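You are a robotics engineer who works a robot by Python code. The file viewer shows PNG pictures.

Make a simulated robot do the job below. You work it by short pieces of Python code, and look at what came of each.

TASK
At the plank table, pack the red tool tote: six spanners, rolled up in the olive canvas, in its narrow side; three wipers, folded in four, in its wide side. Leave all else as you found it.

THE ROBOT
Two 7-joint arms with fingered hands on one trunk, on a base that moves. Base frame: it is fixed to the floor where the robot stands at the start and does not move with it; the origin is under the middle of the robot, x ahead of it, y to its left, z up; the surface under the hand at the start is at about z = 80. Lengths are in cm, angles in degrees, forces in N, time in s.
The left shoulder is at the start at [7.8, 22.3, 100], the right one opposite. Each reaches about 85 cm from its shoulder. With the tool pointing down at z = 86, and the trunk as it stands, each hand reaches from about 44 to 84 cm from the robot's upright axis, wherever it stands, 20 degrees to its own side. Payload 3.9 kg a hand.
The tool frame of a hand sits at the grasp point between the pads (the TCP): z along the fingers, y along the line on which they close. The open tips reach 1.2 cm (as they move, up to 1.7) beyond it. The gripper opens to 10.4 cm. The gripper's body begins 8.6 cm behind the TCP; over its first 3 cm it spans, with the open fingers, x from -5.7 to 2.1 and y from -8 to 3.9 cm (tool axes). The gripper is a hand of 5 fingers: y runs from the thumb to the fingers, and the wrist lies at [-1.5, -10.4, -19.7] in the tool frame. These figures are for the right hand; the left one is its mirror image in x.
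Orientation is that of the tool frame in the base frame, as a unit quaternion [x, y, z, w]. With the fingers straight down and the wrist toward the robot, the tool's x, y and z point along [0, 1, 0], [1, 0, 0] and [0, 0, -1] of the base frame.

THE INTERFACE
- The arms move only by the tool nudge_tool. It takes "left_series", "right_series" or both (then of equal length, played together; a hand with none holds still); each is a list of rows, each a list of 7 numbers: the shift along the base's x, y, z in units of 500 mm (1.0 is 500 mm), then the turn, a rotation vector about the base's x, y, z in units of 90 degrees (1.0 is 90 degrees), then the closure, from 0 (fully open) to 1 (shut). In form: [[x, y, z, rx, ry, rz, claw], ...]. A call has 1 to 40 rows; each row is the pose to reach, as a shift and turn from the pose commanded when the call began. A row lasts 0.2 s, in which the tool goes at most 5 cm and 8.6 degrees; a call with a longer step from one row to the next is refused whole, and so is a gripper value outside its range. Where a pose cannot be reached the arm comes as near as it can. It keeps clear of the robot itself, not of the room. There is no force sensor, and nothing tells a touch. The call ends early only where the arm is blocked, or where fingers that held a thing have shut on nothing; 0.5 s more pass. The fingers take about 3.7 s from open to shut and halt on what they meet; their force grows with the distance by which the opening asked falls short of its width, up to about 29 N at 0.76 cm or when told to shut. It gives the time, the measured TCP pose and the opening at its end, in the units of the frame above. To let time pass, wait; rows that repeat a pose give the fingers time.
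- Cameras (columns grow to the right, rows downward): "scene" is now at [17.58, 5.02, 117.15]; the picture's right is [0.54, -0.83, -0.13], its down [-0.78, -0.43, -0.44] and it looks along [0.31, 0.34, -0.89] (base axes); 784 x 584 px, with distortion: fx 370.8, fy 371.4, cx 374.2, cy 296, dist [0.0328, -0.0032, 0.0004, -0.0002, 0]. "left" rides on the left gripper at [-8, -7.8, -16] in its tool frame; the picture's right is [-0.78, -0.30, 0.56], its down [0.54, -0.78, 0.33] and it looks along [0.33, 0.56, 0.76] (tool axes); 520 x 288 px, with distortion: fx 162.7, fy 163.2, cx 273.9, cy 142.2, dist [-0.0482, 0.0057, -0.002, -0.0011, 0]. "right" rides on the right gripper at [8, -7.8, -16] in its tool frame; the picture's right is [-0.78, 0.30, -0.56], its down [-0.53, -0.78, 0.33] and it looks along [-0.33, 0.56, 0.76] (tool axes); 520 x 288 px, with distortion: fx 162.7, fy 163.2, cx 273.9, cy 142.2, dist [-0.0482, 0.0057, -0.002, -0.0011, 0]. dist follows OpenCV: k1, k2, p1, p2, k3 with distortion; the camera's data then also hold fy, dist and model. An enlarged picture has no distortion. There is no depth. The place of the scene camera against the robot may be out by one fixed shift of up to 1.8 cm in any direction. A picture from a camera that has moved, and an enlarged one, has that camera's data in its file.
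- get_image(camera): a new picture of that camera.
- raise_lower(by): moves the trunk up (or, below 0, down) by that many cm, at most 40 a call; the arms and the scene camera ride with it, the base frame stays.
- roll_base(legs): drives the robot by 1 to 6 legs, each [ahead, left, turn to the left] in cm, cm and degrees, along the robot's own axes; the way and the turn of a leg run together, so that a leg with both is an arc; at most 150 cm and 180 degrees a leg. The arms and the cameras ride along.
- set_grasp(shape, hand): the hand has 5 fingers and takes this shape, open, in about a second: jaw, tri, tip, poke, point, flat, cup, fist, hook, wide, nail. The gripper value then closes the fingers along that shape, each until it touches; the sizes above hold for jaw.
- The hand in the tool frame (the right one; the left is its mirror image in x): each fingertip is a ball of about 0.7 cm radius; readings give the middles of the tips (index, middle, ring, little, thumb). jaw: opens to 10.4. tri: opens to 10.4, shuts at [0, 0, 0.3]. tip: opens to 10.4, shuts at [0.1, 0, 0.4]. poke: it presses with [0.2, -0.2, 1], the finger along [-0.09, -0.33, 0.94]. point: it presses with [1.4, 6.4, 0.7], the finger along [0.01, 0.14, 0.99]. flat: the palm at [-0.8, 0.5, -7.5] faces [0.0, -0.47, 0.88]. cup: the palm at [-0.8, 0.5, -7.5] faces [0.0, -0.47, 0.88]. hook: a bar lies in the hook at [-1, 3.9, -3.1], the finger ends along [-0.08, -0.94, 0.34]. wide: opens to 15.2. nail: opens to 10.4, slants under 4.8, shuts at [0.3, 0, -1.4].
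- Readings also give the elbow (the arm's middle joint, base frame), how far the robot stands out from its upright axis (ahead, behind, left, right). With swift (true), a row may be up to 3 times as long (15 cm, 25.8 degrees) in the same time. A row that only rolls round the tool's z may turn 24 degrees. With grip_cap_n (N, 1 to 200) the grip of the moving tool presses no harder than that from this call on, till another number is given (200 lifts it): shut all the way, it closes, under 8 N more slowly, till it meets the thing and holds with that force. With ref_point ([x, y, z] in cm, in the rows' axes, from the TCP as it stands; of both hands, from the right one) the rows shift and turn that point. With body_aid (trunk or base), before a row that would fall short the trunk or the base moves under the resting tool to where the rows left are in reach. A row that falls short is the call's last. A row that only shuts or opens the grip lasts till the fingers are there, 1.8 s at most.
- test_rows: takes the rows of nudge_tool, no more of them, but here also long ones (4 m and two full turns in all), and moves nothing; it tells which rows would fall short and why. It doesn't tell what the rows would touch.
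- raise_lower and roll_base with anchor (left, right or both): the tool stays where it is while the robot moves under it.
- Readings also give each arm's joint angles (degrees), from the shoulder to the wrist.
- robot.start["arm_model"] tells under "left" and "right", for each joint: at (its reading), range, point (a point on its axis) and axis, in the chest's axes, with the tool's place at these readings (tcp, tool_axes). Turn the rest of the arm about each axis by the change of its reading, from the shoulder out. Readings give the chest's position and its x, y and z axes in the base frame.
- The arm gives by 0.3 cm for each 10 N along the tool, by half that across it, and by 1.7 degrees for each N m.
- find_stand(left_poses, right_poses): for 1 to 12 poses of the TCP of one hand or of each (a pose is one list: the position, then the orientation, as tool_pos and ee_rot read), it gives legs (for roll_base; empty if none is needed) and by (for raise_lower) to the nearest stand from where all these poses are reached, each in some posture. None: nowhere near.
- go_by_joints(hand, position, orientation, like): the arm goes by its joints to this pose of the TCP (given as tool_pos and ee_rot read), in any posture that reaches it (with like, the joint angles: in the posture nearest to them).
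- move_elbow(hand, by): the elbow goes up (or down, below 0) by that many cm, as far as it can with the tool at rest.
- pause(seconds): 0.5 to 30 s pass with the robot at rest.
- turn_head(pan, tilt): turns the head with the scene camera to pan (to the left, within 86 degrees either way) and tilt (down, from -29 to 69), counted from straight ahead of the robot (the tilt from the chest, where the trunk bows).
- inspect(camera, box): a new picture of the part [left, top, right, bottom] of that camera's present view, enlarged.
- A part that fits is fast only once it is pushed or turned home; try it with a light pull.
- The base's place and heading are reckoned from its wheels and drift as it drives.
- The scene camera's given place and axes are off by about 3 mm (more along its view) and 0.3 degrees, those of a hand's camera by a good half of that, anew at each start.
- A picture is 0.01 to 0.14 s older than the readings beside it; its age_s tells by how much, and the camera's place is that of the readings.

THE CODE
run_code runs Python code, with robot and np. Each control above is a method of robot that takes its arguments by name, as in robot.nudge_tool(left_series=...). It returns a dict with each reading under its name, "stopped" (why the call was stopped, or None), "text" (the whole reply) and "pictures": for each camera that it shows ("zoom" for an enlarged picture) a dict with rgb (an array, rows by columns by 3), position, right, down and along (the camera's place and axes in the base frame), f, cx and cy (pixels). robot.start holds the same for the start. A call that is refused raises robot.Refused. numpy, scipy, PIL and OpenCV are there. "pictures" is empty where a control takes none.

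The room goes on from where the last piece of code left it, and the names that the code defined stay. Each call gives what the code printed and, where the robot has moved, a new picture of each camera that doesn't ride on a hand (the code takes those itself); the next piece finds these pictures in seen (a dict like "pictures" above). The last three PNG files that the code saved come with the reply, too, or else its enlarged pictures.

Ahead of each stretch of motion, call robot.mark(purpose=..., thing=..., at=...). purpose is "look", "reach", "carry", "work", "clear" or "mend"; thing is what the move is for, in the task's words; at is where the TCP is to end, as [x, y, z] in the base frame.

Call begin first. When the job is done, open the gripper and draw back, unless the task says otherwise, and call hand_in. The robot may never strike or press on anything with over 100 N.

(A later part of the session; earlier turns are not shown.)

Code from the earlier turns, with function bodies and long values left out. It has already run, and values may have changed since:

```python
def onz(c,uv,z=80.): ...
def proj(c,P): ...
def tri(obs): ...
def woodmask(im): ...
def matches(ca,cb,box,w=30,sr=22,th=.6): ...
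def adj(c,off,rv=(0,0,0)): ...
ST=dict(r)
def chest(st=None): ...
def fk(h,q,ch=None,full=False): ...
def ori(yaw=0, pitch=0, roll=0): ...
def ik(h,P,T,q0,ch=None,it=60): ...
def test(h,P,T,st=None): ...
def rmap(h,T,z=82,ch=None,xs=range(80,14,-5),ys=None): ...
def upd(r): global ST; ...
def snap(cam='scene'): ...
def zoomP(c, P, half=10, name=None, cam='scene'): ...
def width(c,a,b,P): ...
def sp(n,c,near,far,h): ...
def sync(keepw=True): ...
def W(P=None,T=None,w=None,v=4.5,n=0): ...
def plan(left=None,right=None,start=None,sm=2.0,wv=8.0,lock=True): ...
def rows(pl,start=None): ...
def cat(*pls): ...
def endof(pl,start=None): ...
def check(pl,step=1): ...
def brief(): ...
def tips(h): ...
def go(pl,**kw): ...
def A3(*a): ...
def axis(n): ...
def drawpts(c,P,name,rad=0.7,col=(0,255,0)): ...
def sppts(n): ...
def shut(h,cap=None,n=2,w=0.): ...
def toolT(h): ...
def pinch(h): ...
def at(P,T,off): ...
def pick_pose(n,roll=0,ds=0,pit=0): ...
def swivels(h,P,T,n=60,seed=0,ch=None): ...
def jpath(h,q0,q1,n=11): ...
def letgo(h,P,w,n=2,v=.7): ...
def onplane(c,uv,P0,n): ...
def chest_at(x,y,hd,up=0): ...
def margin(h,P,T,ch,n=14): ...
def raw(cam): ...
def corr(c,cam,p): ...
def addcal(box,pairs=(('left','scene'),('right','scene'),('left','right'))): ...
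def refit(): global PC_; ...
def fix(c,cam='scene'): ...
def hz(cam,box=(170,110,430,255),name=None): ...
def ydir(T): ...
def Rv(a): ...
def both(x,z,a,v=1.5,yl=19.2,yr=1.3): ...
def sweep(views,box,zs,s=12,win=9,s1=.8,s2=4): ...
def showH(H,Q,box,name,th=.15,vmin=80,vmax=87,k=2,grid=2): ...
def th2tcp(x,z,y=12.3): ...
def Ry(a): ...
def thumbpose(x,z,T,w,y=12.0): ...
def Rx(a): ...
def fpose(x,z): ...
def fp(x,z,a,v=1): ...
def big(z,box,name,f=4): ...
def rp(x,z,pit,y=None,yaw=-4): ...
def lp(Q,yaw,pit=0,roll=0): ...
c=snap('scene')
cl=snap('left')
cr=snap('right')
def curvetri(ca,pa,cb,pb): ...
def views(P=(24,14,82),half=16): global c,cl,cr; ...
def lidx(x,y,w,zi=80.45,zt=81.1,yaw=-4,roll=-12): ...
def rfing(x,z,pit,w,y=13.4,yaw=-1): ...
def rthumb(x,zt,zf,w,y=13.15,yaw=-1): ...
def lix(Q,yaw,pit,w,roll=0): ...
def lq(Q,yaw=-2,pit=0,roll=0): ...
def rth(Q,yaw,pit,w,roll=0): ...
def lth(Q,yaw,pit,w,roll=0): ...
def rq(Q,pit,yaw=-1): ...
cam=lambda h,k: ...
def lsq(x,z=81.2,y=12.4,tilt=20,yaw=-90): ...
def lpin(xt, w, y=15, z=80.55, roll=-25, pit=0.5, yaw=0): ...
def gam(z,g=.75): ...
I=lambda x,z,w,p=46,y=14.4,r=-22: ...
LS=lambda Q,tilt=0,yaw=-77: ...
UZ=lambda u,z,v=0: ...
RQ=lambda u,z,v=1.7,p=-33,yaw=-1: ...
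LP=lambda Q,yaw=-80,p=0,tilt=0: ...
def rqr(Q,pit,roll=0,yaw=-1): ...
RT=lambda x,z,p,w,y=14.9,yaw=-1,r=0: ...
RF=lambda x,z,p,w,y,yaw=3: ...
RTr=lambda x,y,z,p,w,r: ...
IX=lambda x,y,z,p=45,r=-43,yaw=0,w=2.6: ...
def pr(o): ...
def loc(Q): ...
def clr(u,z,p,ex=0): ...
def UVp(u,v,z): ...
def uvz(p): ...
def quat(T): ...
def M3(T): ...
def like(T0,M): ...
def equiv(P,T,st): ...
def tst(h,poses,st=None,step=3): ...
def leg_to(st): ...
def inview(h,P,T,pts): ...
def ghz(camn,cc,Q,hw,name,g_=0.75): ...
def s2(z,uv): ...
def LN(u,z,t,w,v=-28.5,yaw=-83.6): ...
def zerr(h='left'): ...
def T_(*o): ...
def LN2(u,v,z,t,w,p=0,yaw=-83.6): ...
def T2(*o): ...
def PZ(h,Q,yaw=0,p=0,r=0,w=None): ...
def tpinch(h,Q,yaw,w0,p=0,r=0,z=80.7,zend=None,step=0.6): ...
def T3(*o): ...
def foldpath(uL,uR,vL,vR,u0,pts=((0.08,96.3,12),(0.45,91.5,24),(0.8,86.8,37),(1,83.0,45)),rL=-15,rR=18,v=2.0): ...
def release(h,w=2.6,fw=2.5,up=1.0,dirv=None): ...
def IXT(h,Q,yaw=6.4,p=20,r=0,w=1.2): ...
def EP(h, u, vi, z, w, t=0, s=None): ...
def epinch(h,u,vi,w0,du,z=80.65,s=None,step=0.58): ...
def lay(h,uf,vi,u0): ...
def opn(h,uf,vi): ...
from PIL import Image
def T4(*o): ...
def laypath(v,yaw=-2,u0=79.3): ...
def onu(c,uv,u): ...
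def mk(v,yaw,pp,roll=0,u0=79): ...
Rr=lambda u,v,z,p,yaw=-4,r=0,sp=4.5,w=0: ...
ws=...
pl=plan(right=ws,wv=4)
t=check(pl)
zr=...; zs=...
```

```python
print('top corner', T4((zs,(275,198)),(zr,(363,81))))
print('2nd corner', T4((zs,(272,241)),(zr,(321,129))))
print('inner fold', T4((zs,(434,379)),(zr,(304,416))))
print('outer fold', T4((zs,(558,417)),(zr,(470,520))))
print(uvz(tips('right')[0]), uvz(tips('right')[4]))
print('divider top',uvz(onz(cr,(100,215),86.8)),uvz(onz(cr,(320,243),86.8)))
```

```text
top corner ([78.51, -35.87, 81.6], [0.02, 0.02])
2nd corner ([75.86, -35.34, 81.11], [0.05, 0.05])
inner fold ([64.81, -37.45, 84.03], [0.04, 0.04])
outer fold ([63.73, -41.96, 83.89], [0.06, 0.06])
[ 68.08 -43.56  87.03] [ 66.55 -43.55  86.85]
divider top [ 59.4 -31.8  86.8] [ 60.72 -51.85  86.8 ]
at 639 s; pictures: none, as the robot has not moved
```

```python
ws=[Rr(67.0,-43.8,86.6,-14,-2,sp=1,w=1.5),Rr(66.7,-43.8,86.8,-13,-2,sp=1,w=3.0),Rr(65.2,-43.8,88.3,-12,-2,sp=1.0,w=3.0),Rr(63.5,-42.5,91.5,-12,-2,sp=1.8,w=3.0),Rr(61,-38,97,-12,-3,sp=3,w=3.0)]
pl=plan(right=ws,wv=4); t=check(pl)
if 'every row' in t['text']:
    robot.mark(purpose='clear',thing='yellow wiper',at=UVp(61,-38,97).tolist())
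    go(pl); brief(); views()
    Q=UVp(70,-43,82)
    zs=zoomP(c,Q,18,'zs.png'); zr=ghz('right',cr,Q,90,'zr.png')
```

```text
rows 15 step 1 | every row is in reach
t 642.6 rows 15 wall 15
left [45.95, 40.29, 93.37] ypr [-40.02   0.17 -20.01] w 3.44 q [92.1, 45.2, -100.3, 68.8, 132.6, -60.7, -38.8] elb [13.3, 55.5, 116.6] err [ 0.04 -0.14  0.01]
right [64.66, -30.93, 97.35] ypr [ -2.95 -12.01   0.15] w 3.03 q [107.4, 80.1, -111.7, 93.2, -121.6, 43.4, -132.8] elb [22.6, -43.9, 118.3] err [-0.12  0.03  0.01]
at 643 s; pictures: scene, h.png, zs.png, zr.png
```

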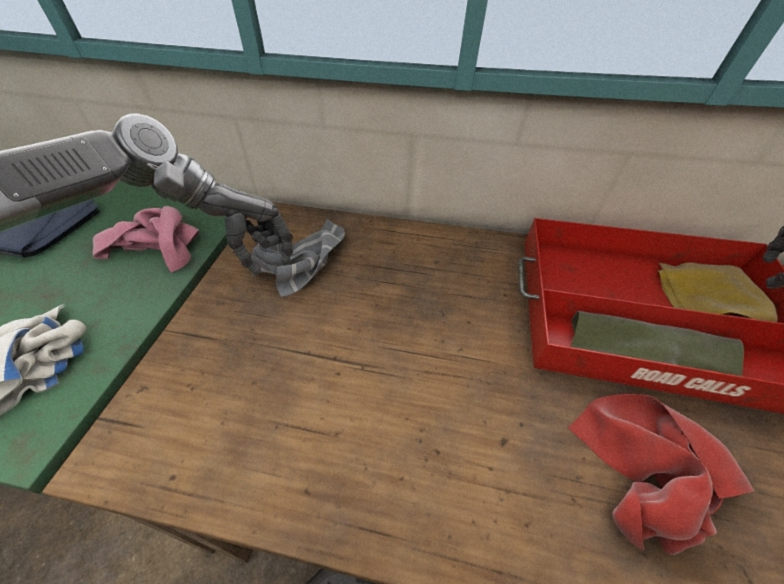

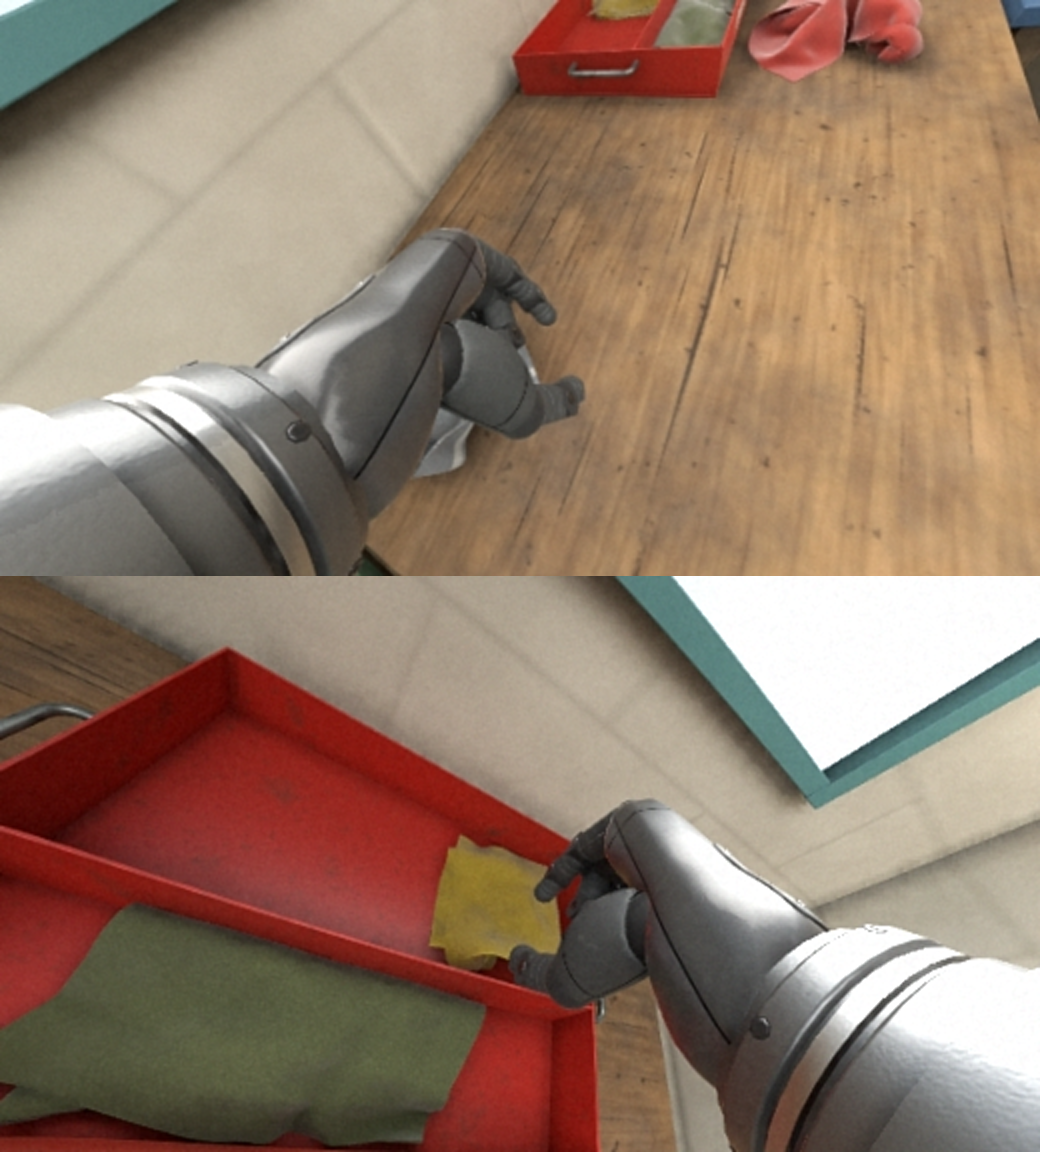

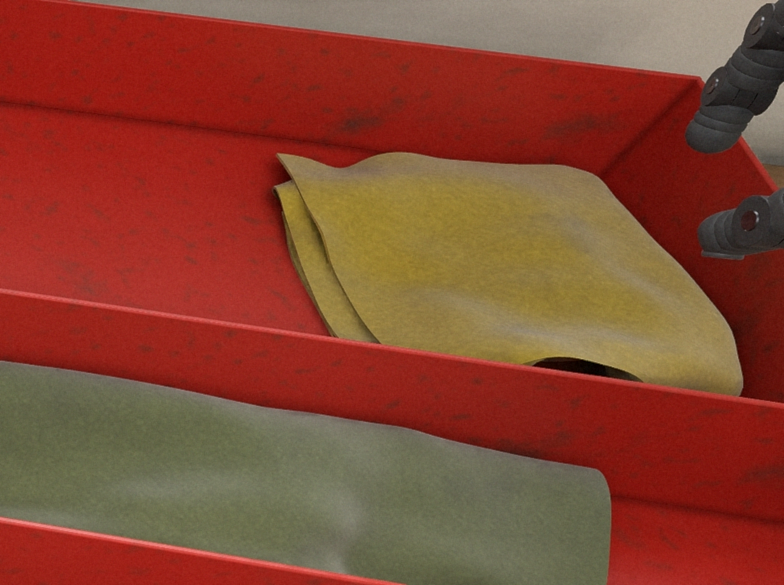

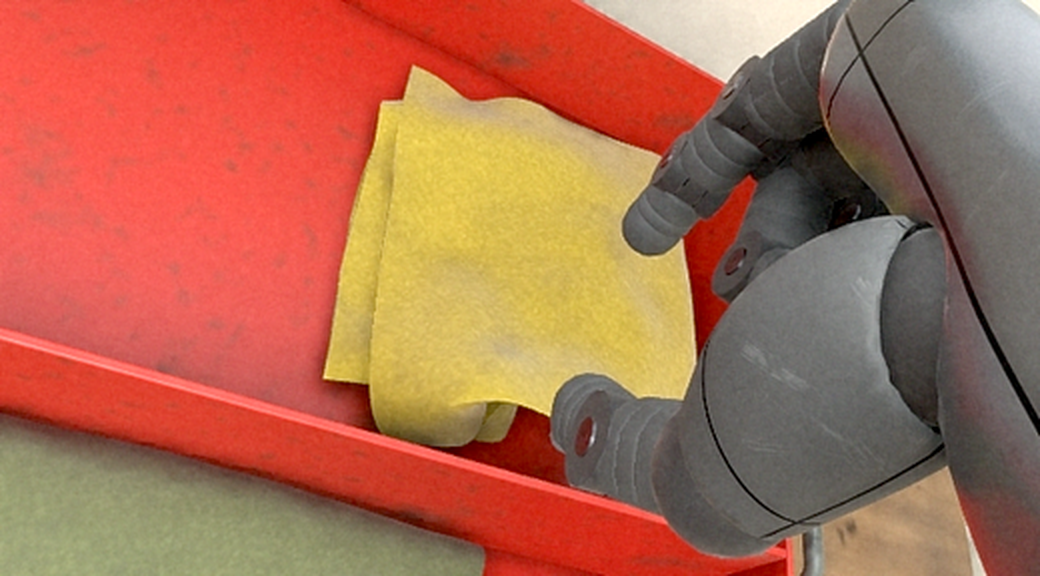

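```python
print('top corner', T4((zs,(277,153)),(zr,(414,66))))
print('2nd corner', T4((zs,(274,186)),(zr,(382,101))))
print('hump', T4((zs,(400,152)),(zr,(520,98))))
print('arch', T4((zs,(565,357)),(zr,(505,402))))
for n_,uv in dict(inner=(324,378),outerL=(375,425),outerM=(450,445),under=(500,440),right=(695,385),rightfar=(682,240)).items():
    print(n_,uvz(onz(zr,(uv[0]/2,uv[1]/2),81.5)))
for n_,uv in dict(fr=(595,172),nr=(743,385)).items(): print(n_,uvz(onz(zs,uv,82)))
zr2=ghz('right',cr,UVp(65,-42,82),40,'zr2.png')
```

```text
top corner ([78.82, -36.09, 81.21], [0.0, 0.0])
2nd corner ([76.11, -35.22, 81.34], [0.02, 0.02])
hump ([78.44, -40.7, 82.68], [0.1, 0.1])
arch ([63.65, -41.44, 84.76], [0.11, 0.11])
inner [ 64.06 -36.18  81.5 ]
outerL [ 63.03 -38.28  81.5 ]
outerM [ 63.1  -41.09  81.5 ]
under [ 63.8  -42.98  81.5 ]
right [ 68.77 -51.99  81.5 ]
rightfar [ 76.01 -50.97  81.5 ]
fr [ 79.67 -50.08  82.  ]
nr [ 66.42 -51.07  82.  ]
at 643 s; pictures: zr2.png
```

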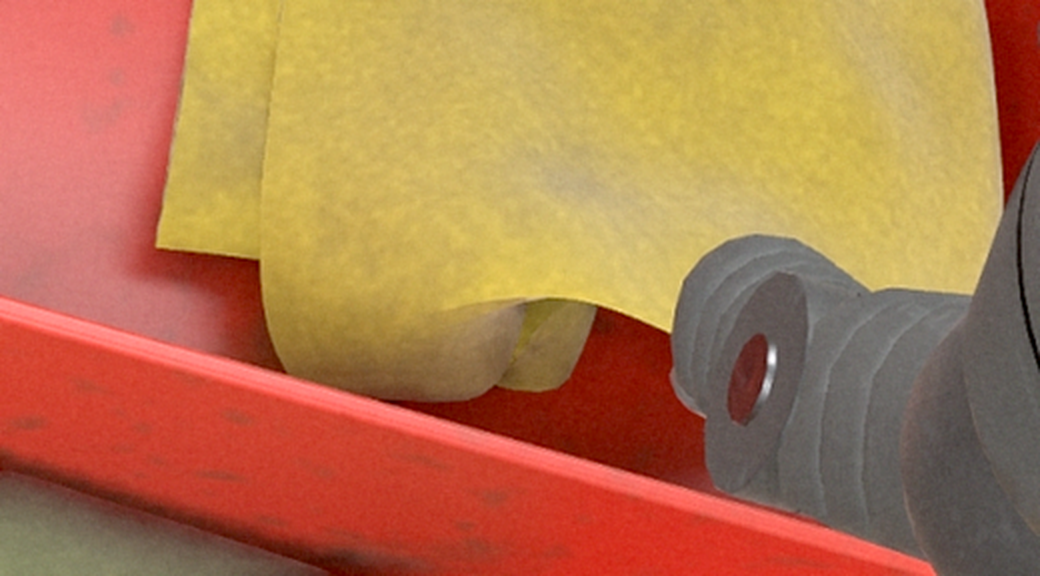

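```python
za=zoomP(c,UVp(71,-41,82),8.5,'za.png')
Image.fromarray(gam(za,0.7)['rgb'] if isinstance(gam(za,0.7),dict) else gam(za,0.7)).resize((1176,877),Image.LANCZOS).save('za.png')
zb=ghz('left',cl,UVp(71,-41,82),44,'zb.png',0.6)
```

```text
at 643 s; pictures: za.png, zb.png
```

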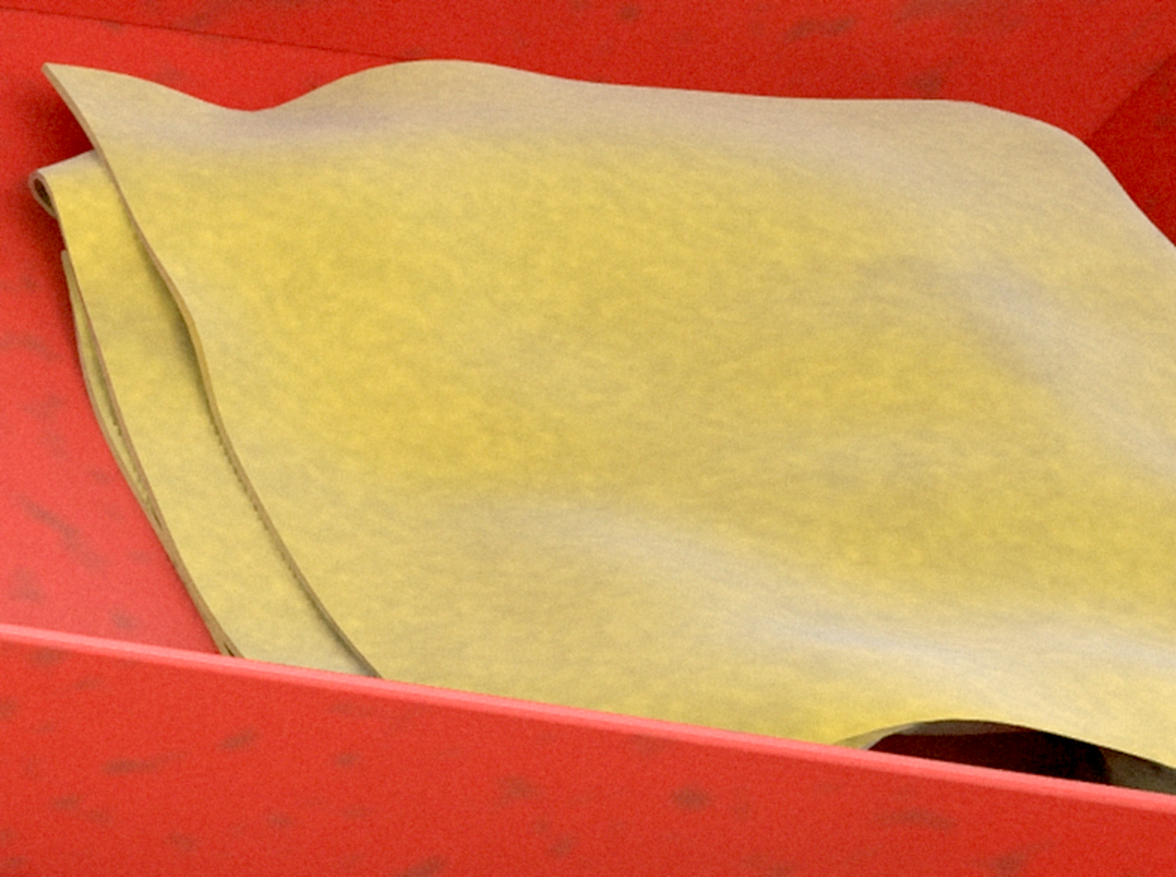

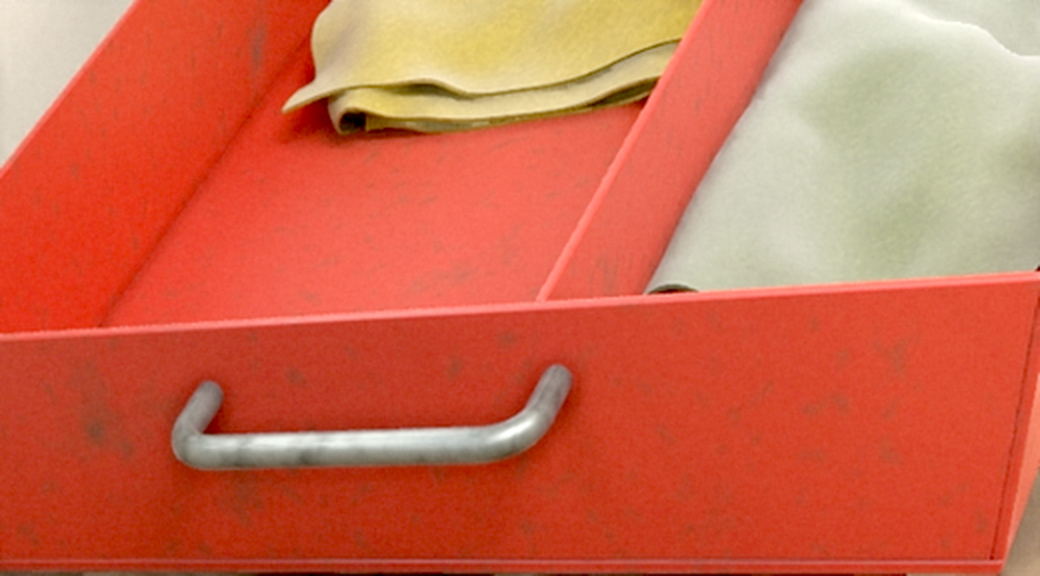

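```python
zg=zoomP(c,np.array([60,47,82]),17,'zg.png')
g=gam(zg,0.7); Image.fromarray(g['rgb'] if isinstance(g,dict) else g).resize((1176,877),Image.LANCZOS).save('zg.png')
print(ST['left_tool_pos'], tips('left')[[0,4]])
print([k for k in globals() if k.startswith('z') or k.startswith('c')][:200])
```

```text
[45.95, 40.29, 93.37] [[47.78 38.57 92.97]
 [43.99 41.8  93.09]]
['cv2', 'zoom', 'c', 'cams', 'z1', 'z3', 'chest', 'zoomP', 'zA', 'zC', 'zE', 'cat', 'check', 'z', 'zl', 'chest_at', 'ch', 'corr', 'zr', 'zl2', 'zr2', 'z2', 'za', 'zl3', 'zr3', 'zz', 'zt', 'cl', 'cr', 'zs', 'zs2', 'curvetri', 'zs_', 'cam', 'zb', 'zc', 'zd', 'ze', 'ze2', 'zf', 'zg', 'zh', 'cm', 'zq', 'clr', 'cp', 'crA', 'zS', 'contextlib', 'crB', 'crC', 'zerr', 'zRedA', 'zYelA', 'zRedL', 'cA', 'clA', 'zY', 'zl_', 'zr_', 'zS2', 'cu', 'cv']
at 643 s; pictures: zg.png
```

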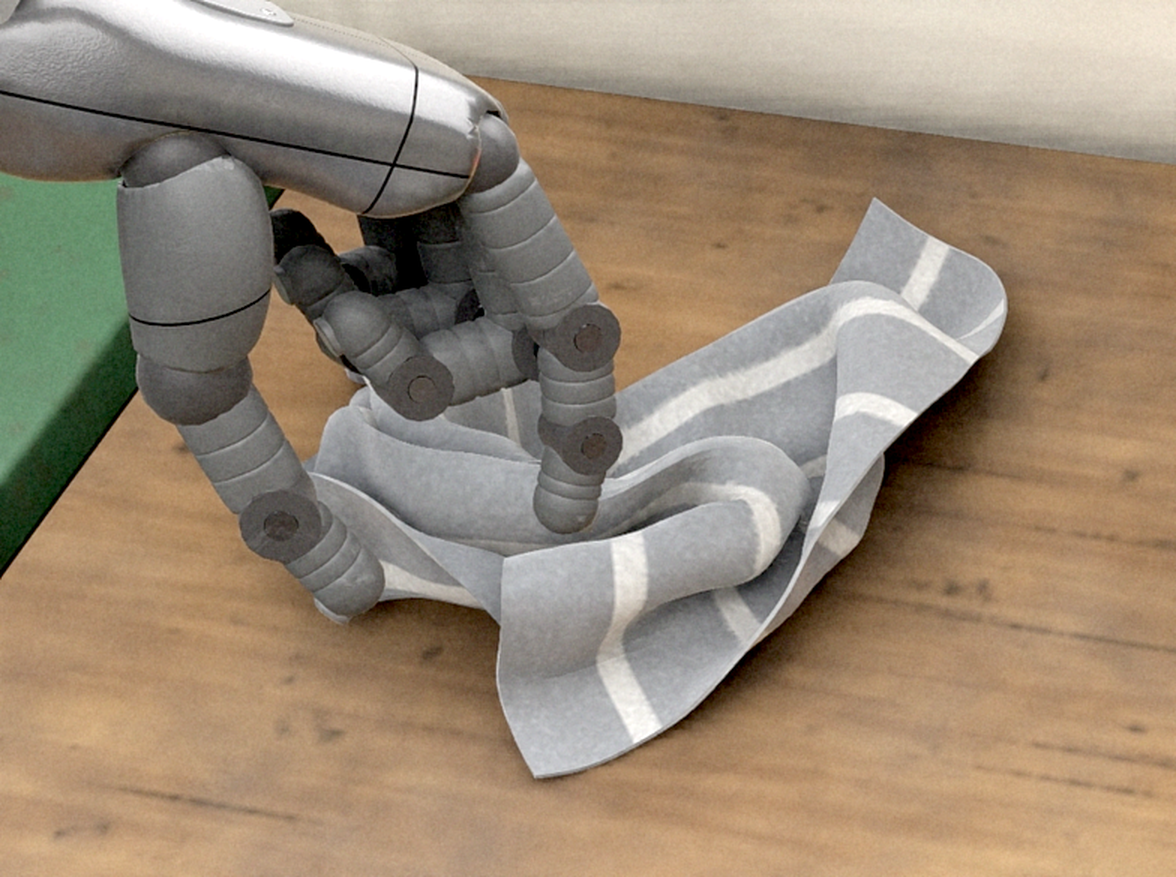

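```python
S=1176/784
for n_,uv in dict(G1=(537,778),e1=(500,690),e2=(650,740),G2=(875,198),valley=(600,660)).items():
    print(n_,np.round(onz(zg,(uv[0]/S,uv[1]/S),80.1),1), uvz(onz(zg,(uv[0]/S,uv[1]/S),80.1)))
G1=onz(zg,(537/S,778/S),80.1)
zl=ghz('left',cl,G1+[3,2,0],45,'zl.png',0.9)
print(proj(zl,G1)*2)
```

```text
G1 [49.4 43.3 80.1] [53.87 37.53 80.1 ]
e1 [51.9 45.8 80.1] [56.69 39.77 80.1 ]
e2 [51.6 41.1 80.1] [55.83 35.07 80.1 ]
G2 [75.6 45.2 80.1] [80.14 36.46 80.1 ]
valley [53.8 43.8 80.1] [58.36 37.51 80.1 ]
[727.29 275.22]
at 643 s; pictures: zl.png
```

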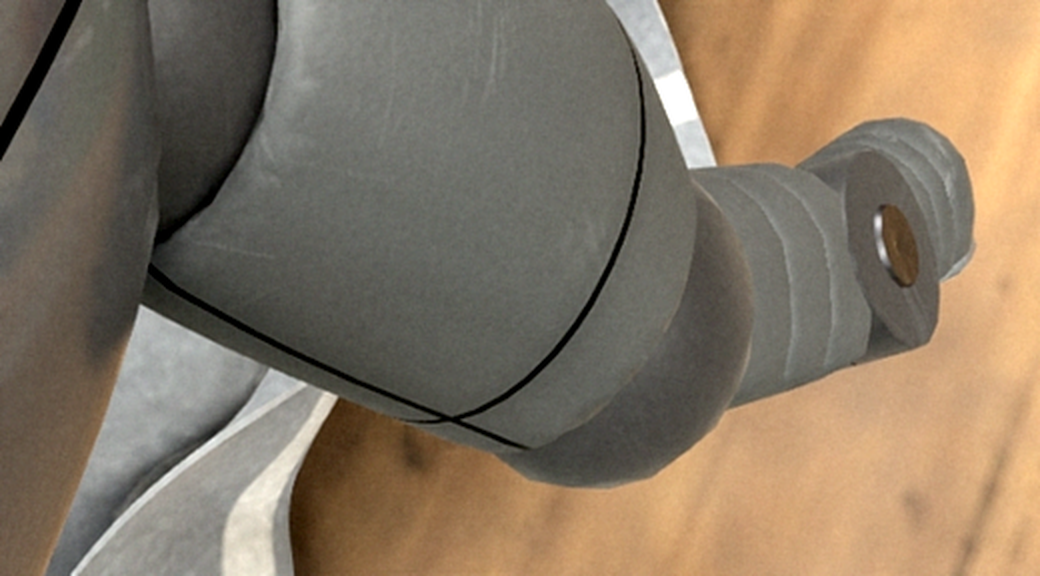

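```python
sync()
ws=[W(*PZ('left',[49.5,42.8,88],-15,-8,-6,2.8),v=2.5),W(*PZ('left',[51.3,43.3,84.6],0,-12,0,2.8),v=1.5)]
pl=plan(left=ws,wv=7); t=check(pl)
if 'every row' in t['text']:
    robot.mark(purpose='reach',thing='grey wiper',at=[52.3,43.3,80.8])
    go(pl); brief(); views()
    zs=zoomP(c,np.array([54,43,82]),9,'zs.png'); zl=ghz('left',cl,np.array([53,43,81]),55,'zl.png',0.9)
```

```text
rows 9 step 1 | every row is in reach
t 645.6 rows 9 wall 9
left [51.11, 43.51, 84.94] ypr [ -0.09 -12.25   0.09] w 2.88 q [87.4, 48.7, -109.6, 91.1, 38.8, -29.6, 62.5] elb [11.3, 56.6, 114.2] err [-0.12  0.21 -0.  ]
right [64.66, -30.92, 97.38] ypr [ -2.79 -11.93   0.21] w 3.03 q [109.1, 80.0, -113.4, 93.2, -121.3, 43.3, -132.8] elb [22.6, -43.9, 118.3] err [0.   0.01 0.03]
at 646 s; pictures: scene, h.png, zs.png, zl.png
```

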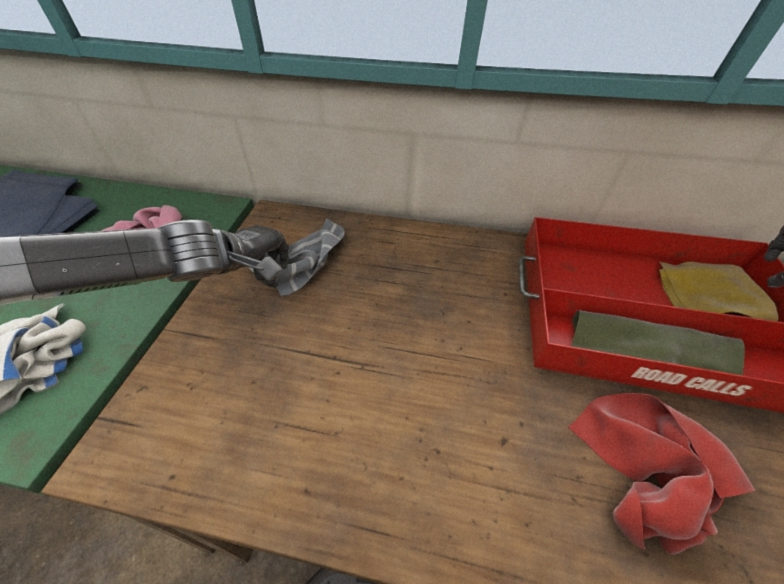

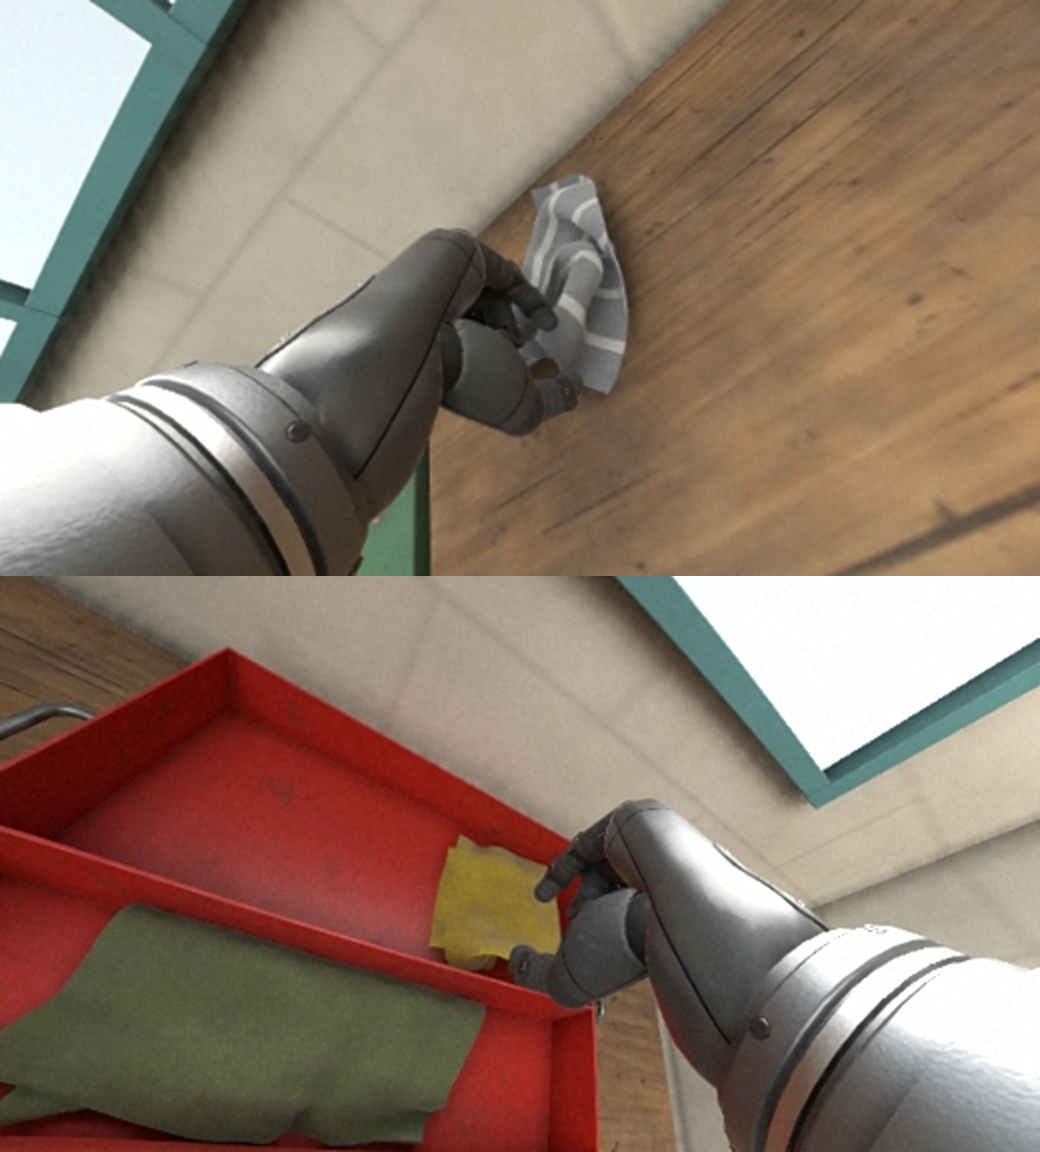

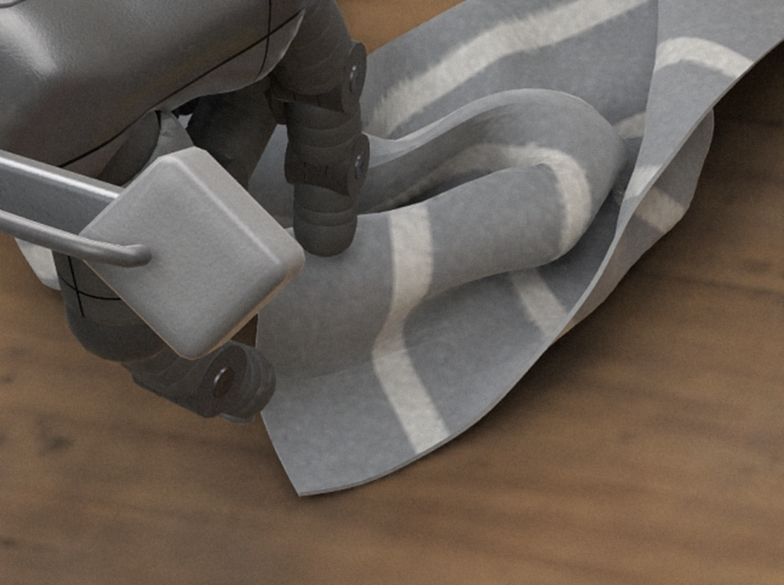

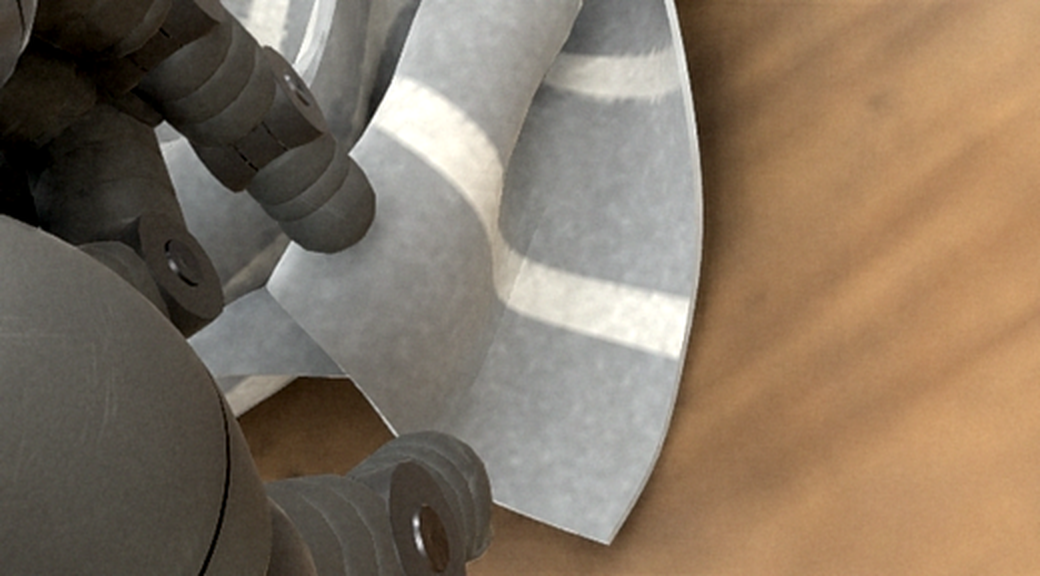

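```python
print('G1',T2((zs,(299,495)),(zl,(609,544))))
print('stripe edge',T2((zs,(417,456)),(zl,(683,358))))
print('stripe valley',T2((zs,(374,357)),(zl,(503,303))))
print('stripe top',T2((zs,(390,211)),(zl,(372,125))))
print('kink',T2((zg,(503/S,558/S)),(zl,(267,288))))
print('G2',T2((zg,(875/S,198/S)),(zl,(0,0))) if 0 else np.round(tri([(zg,(875/S,198/S)),(cl,(265.5,95))])[0],1))
print(np.round(tips('left'),1))
```

```text
G1 ([49.12, 43.16, 80.4], [0.03, 0.03])
stripe edge ([51.02, 41.2, 80.43], [0.02, 0.02])
stripe valley ([53.19, 43.42, 80.73], [0.03, 0.03])
stripe top ([54.84, 43.23, 83.9], [0.04, 0.04])
kink ([52.02, 44.62, 85.33], [0.05, 0.05])
G2 [71.9 43.2 83.1]
[[53.2 43.5 85. ]
 [49.7 44.5 89.5]
 [49.3 46.  90.1]
 [49.  47.  90.8]
 [49.  43.5 84.1]]
at 646 s; pictures: none, as the robot has not moved
```

```python
Q=np.array([51.6,42.85])
ws=[W(*PZ('left',[50.3,43.0,83.6],-8,-5,0,2.3),v=1.2),W(*PZ('left',[50.6,43.0,82.0],-10,-2,0,2.3),v=1.0)]+tpinch('left',Q,-10,2.3,z=80.68,zend=80.75)
pl=plan(left=ws,wv=6,sm=1.0); t=check(pl)
if 'every row' in t['text']:
    go(pl,grip_cap_n=20); brief()
    pl=plan(left=[W(*PZ('left',[50.8,42.3,83.5],-10,-2,0,0),v=1.3)],sm=1.0)
    robot.mark(purpose='work',thing='grey wiper',at=[50.8,42.3,83.5])
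    go(pl); brief(); views()
    zs=zoomP(c,np.array([54,43,82]),9,'zs.png'); zl=ghz('left',cl,np.array(ST['left_tool_pos']),45,'zl.png',0.9)
```

```text
rows 12 step 1 | every row is in reach
t 648.8 rows 12 wall 23
left [51.52, 42.99, 81.16] ypr [-10.14  -0.32   0.03] w 0.99 q [92.2, 39.0, -120.9, 76.5, 82.5, -23.7, 22.2] elb [15.9, 53.6, 115.9] err [-0.08  0.14  0.06]
right [64.75, -30.96, 97.4] ypr [ -3.1  -11.86  -0.  ] w 3.03 q [109.0, 79.7, -113.4, 93.0, -121.6, 43.5, -132.4] elb [22.8, -43.8, 118.4] err [ 0.09 -0.03  0.05]
t 650.0 rows 4 wall 8
left [50.76, 42.47, 83.86] ypr [-10.07  -2.11   0.02] w 0.97 q [95.3, 42.3, -120.5, 82.9, 76.3, -24.9, 28.5] elb [14.4, 54.7, 117.3] err [-0.03  0.17  0.01]
right [64.74, -30.96, 97.35] ypr [ -3.1  -11.86  -0.  ] w 3.03 q [108.9, 79.7, -113.4, 93.1, -121.7, 43.5, -132.3] elb [22.8, -43.9, 118.4] err [ 0.08 -0.03  0.  ]
at 650 s; pictures: scene, h.png, zs.png, zl.png
```

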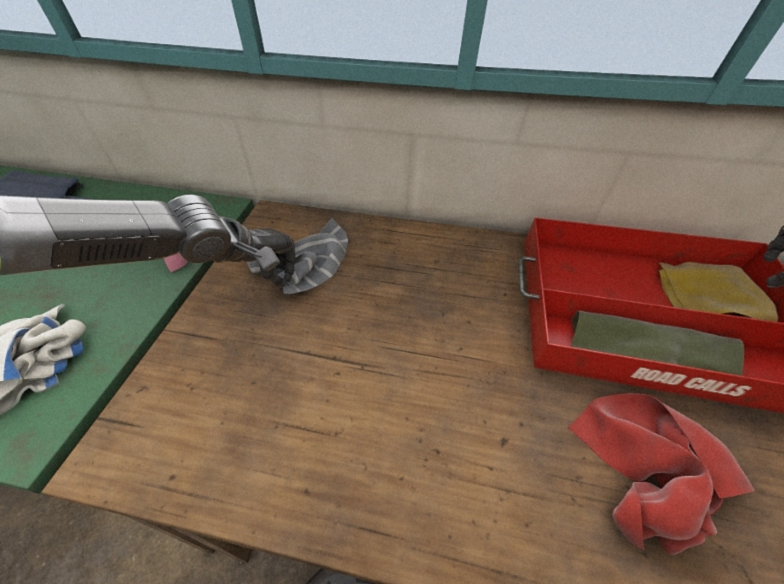

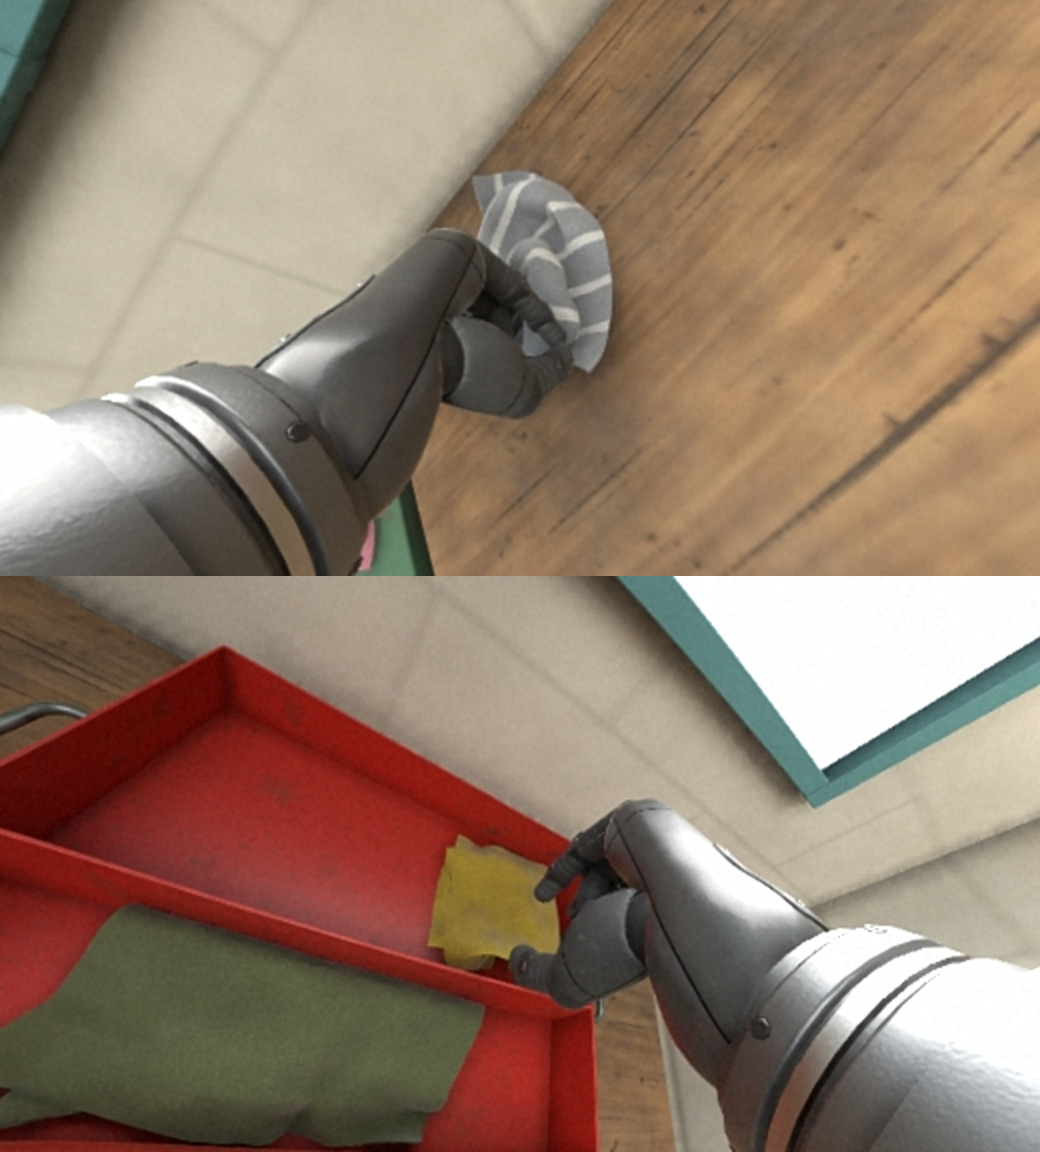

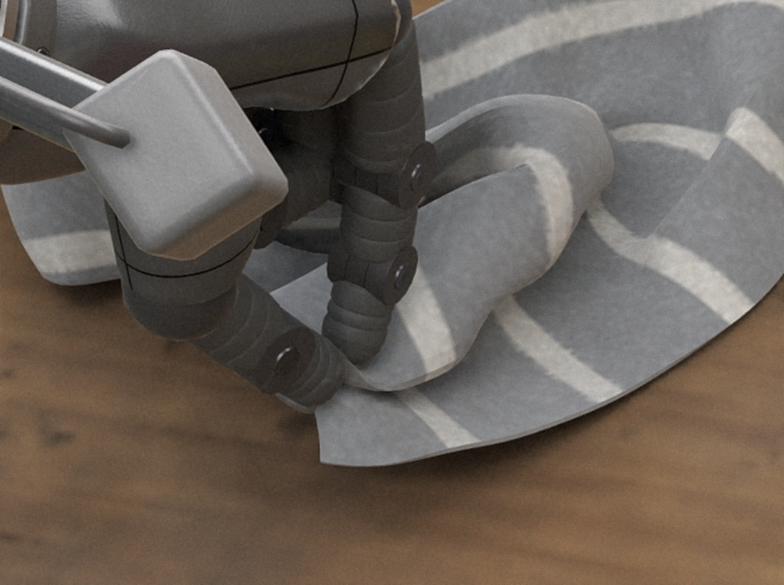

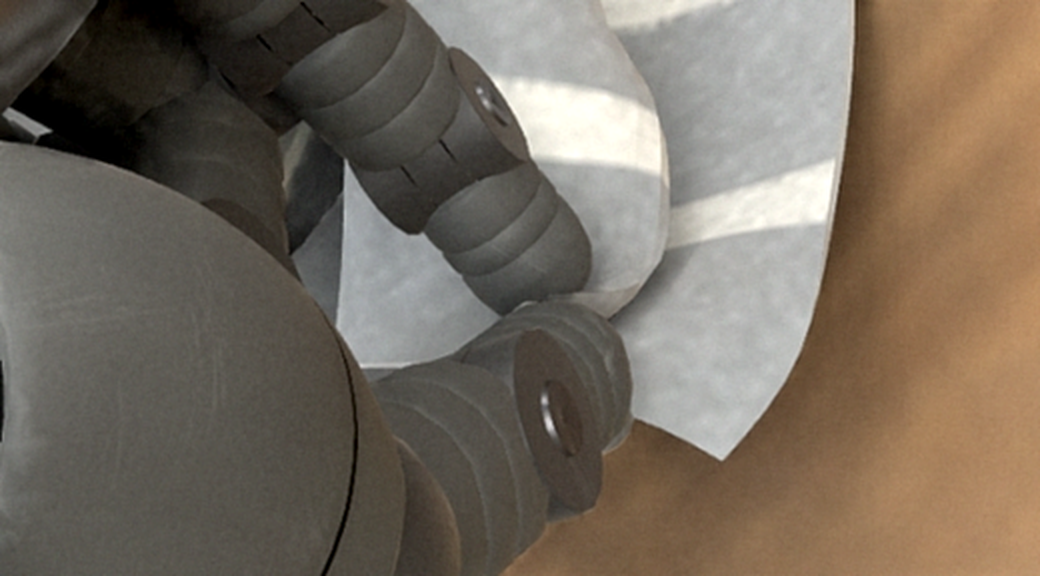

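```python
ws=[W(*PZ('left',UVp(54,33,93),0,-4,-3,0),v=2.5),W(*PZ('left',UVp(52,22,102),12,-5,-8,0),v=2.8),W(*PZ('left',UVp(50,13,102),18,-5,-10,0),v=2.5)]
pl=plan(left=ws,wv=6); t=check(pl)
if 'every row' in t['text']:
    robot.mark(purpose='work',thing='grey wiper',at=UVp(50,13,102).tolist())
    go(pl); brief(); views()
    zs=zoomP(c,UVp(55,24,88),22,'zs.png')
```

```text
rows 15 step 1 | every row is in reach
t 653.4 rows 15 wall 21
left [48.13, 18.69, 102.32] ypr [17.85 -5.14 -9.77] w 0.97 q [112.5, 22.0, -106.5, 107.5, 60.9, -68.0, 100.8] elb [20.99, 45.9, 127.1] err [-0.06  0.15 -0.02]
right [64.71, -30.92, 97.38] ypr [ -3.1  -11.86  -0.  ] w 3.03 q [109.1, 79.7, -113.4, 93.4, -121.9, 43.8, -132.1] elb [22.8, -43.9, 118.4] err [0.05 0.01 0.03]
at 654 s; pictures: scene, h.png, zs.png
```

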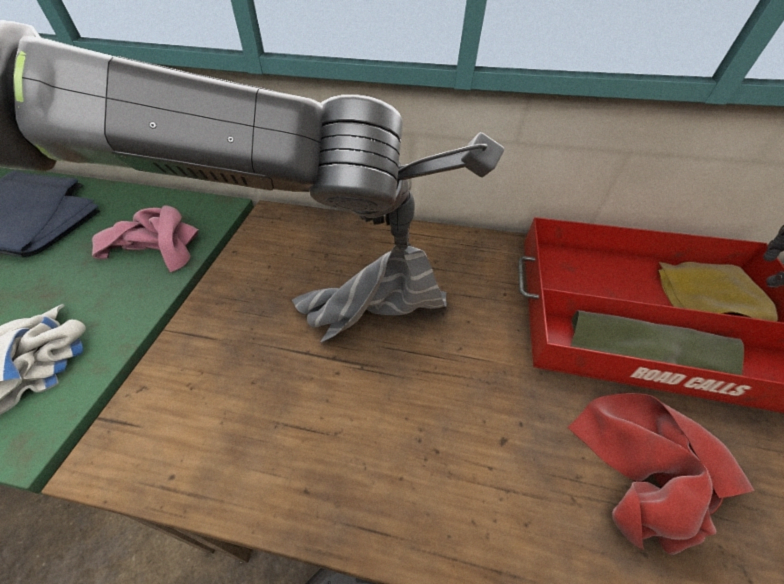

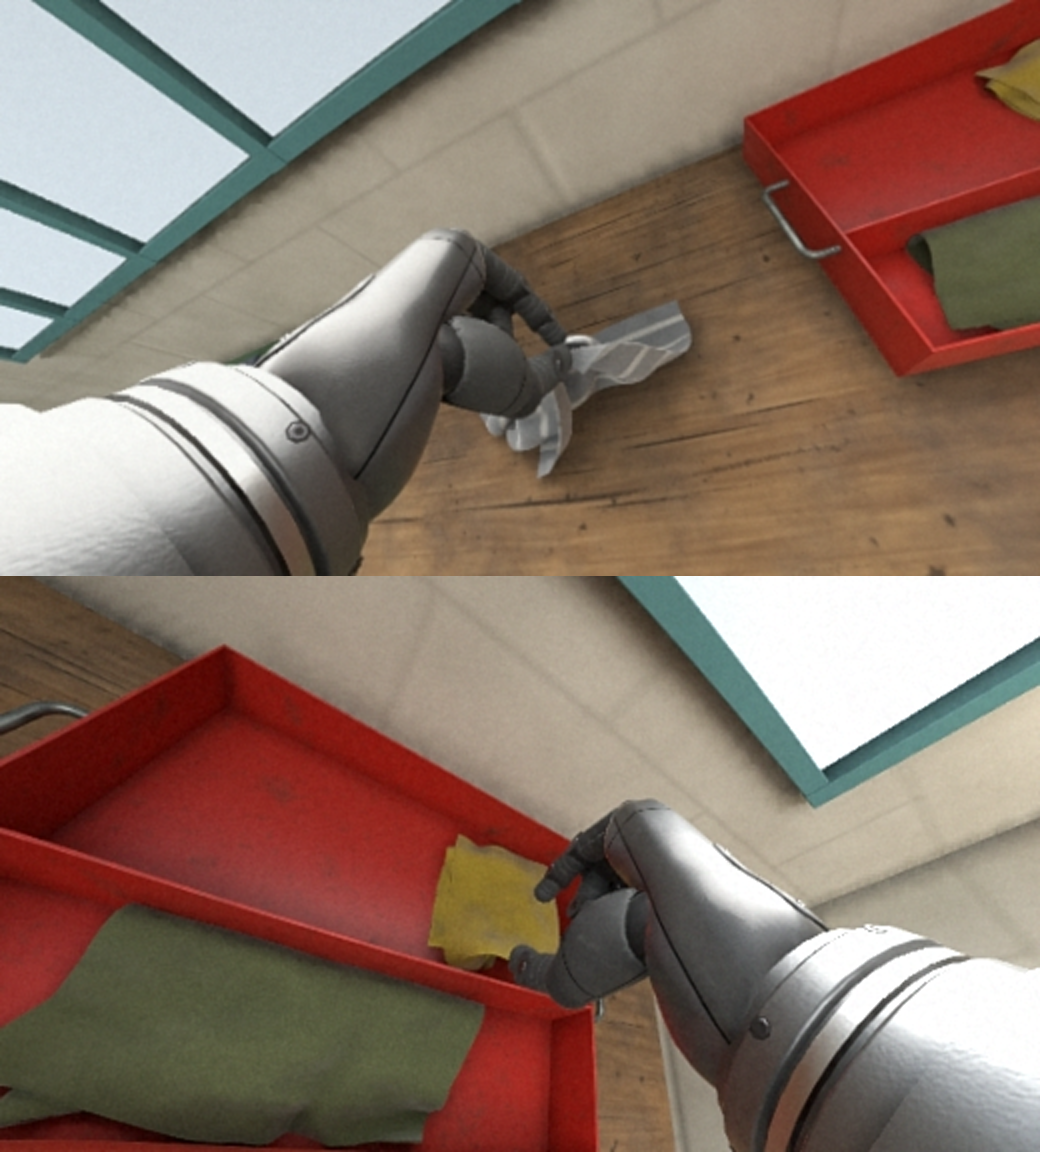

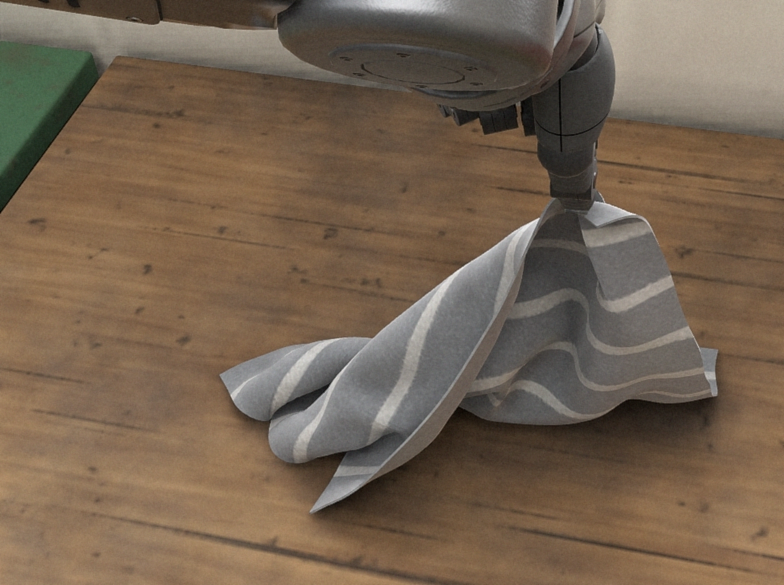

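```python
def sz(P,half,name,g_=0.75,S_=1.5):
    z=zoomP(c,P,half,name); g=gam(z,g_); Image.fromarray(g['rgb'] if isinstance(g,dict) else g).resize((int(784*S_),int(585*S_)),Image.LANCZOS).save(name); return z
z1=sz(UVp(51,11,95),8,'z1.png')
z2=sz(UVp(52,27,82),12,'z2.png')
zl=ghz('left',cl,UVp(52,15,90),70,'zl.png',0.9)
```

```text
at 654 s; pictures: z1.png, z2.png, zl.png
```

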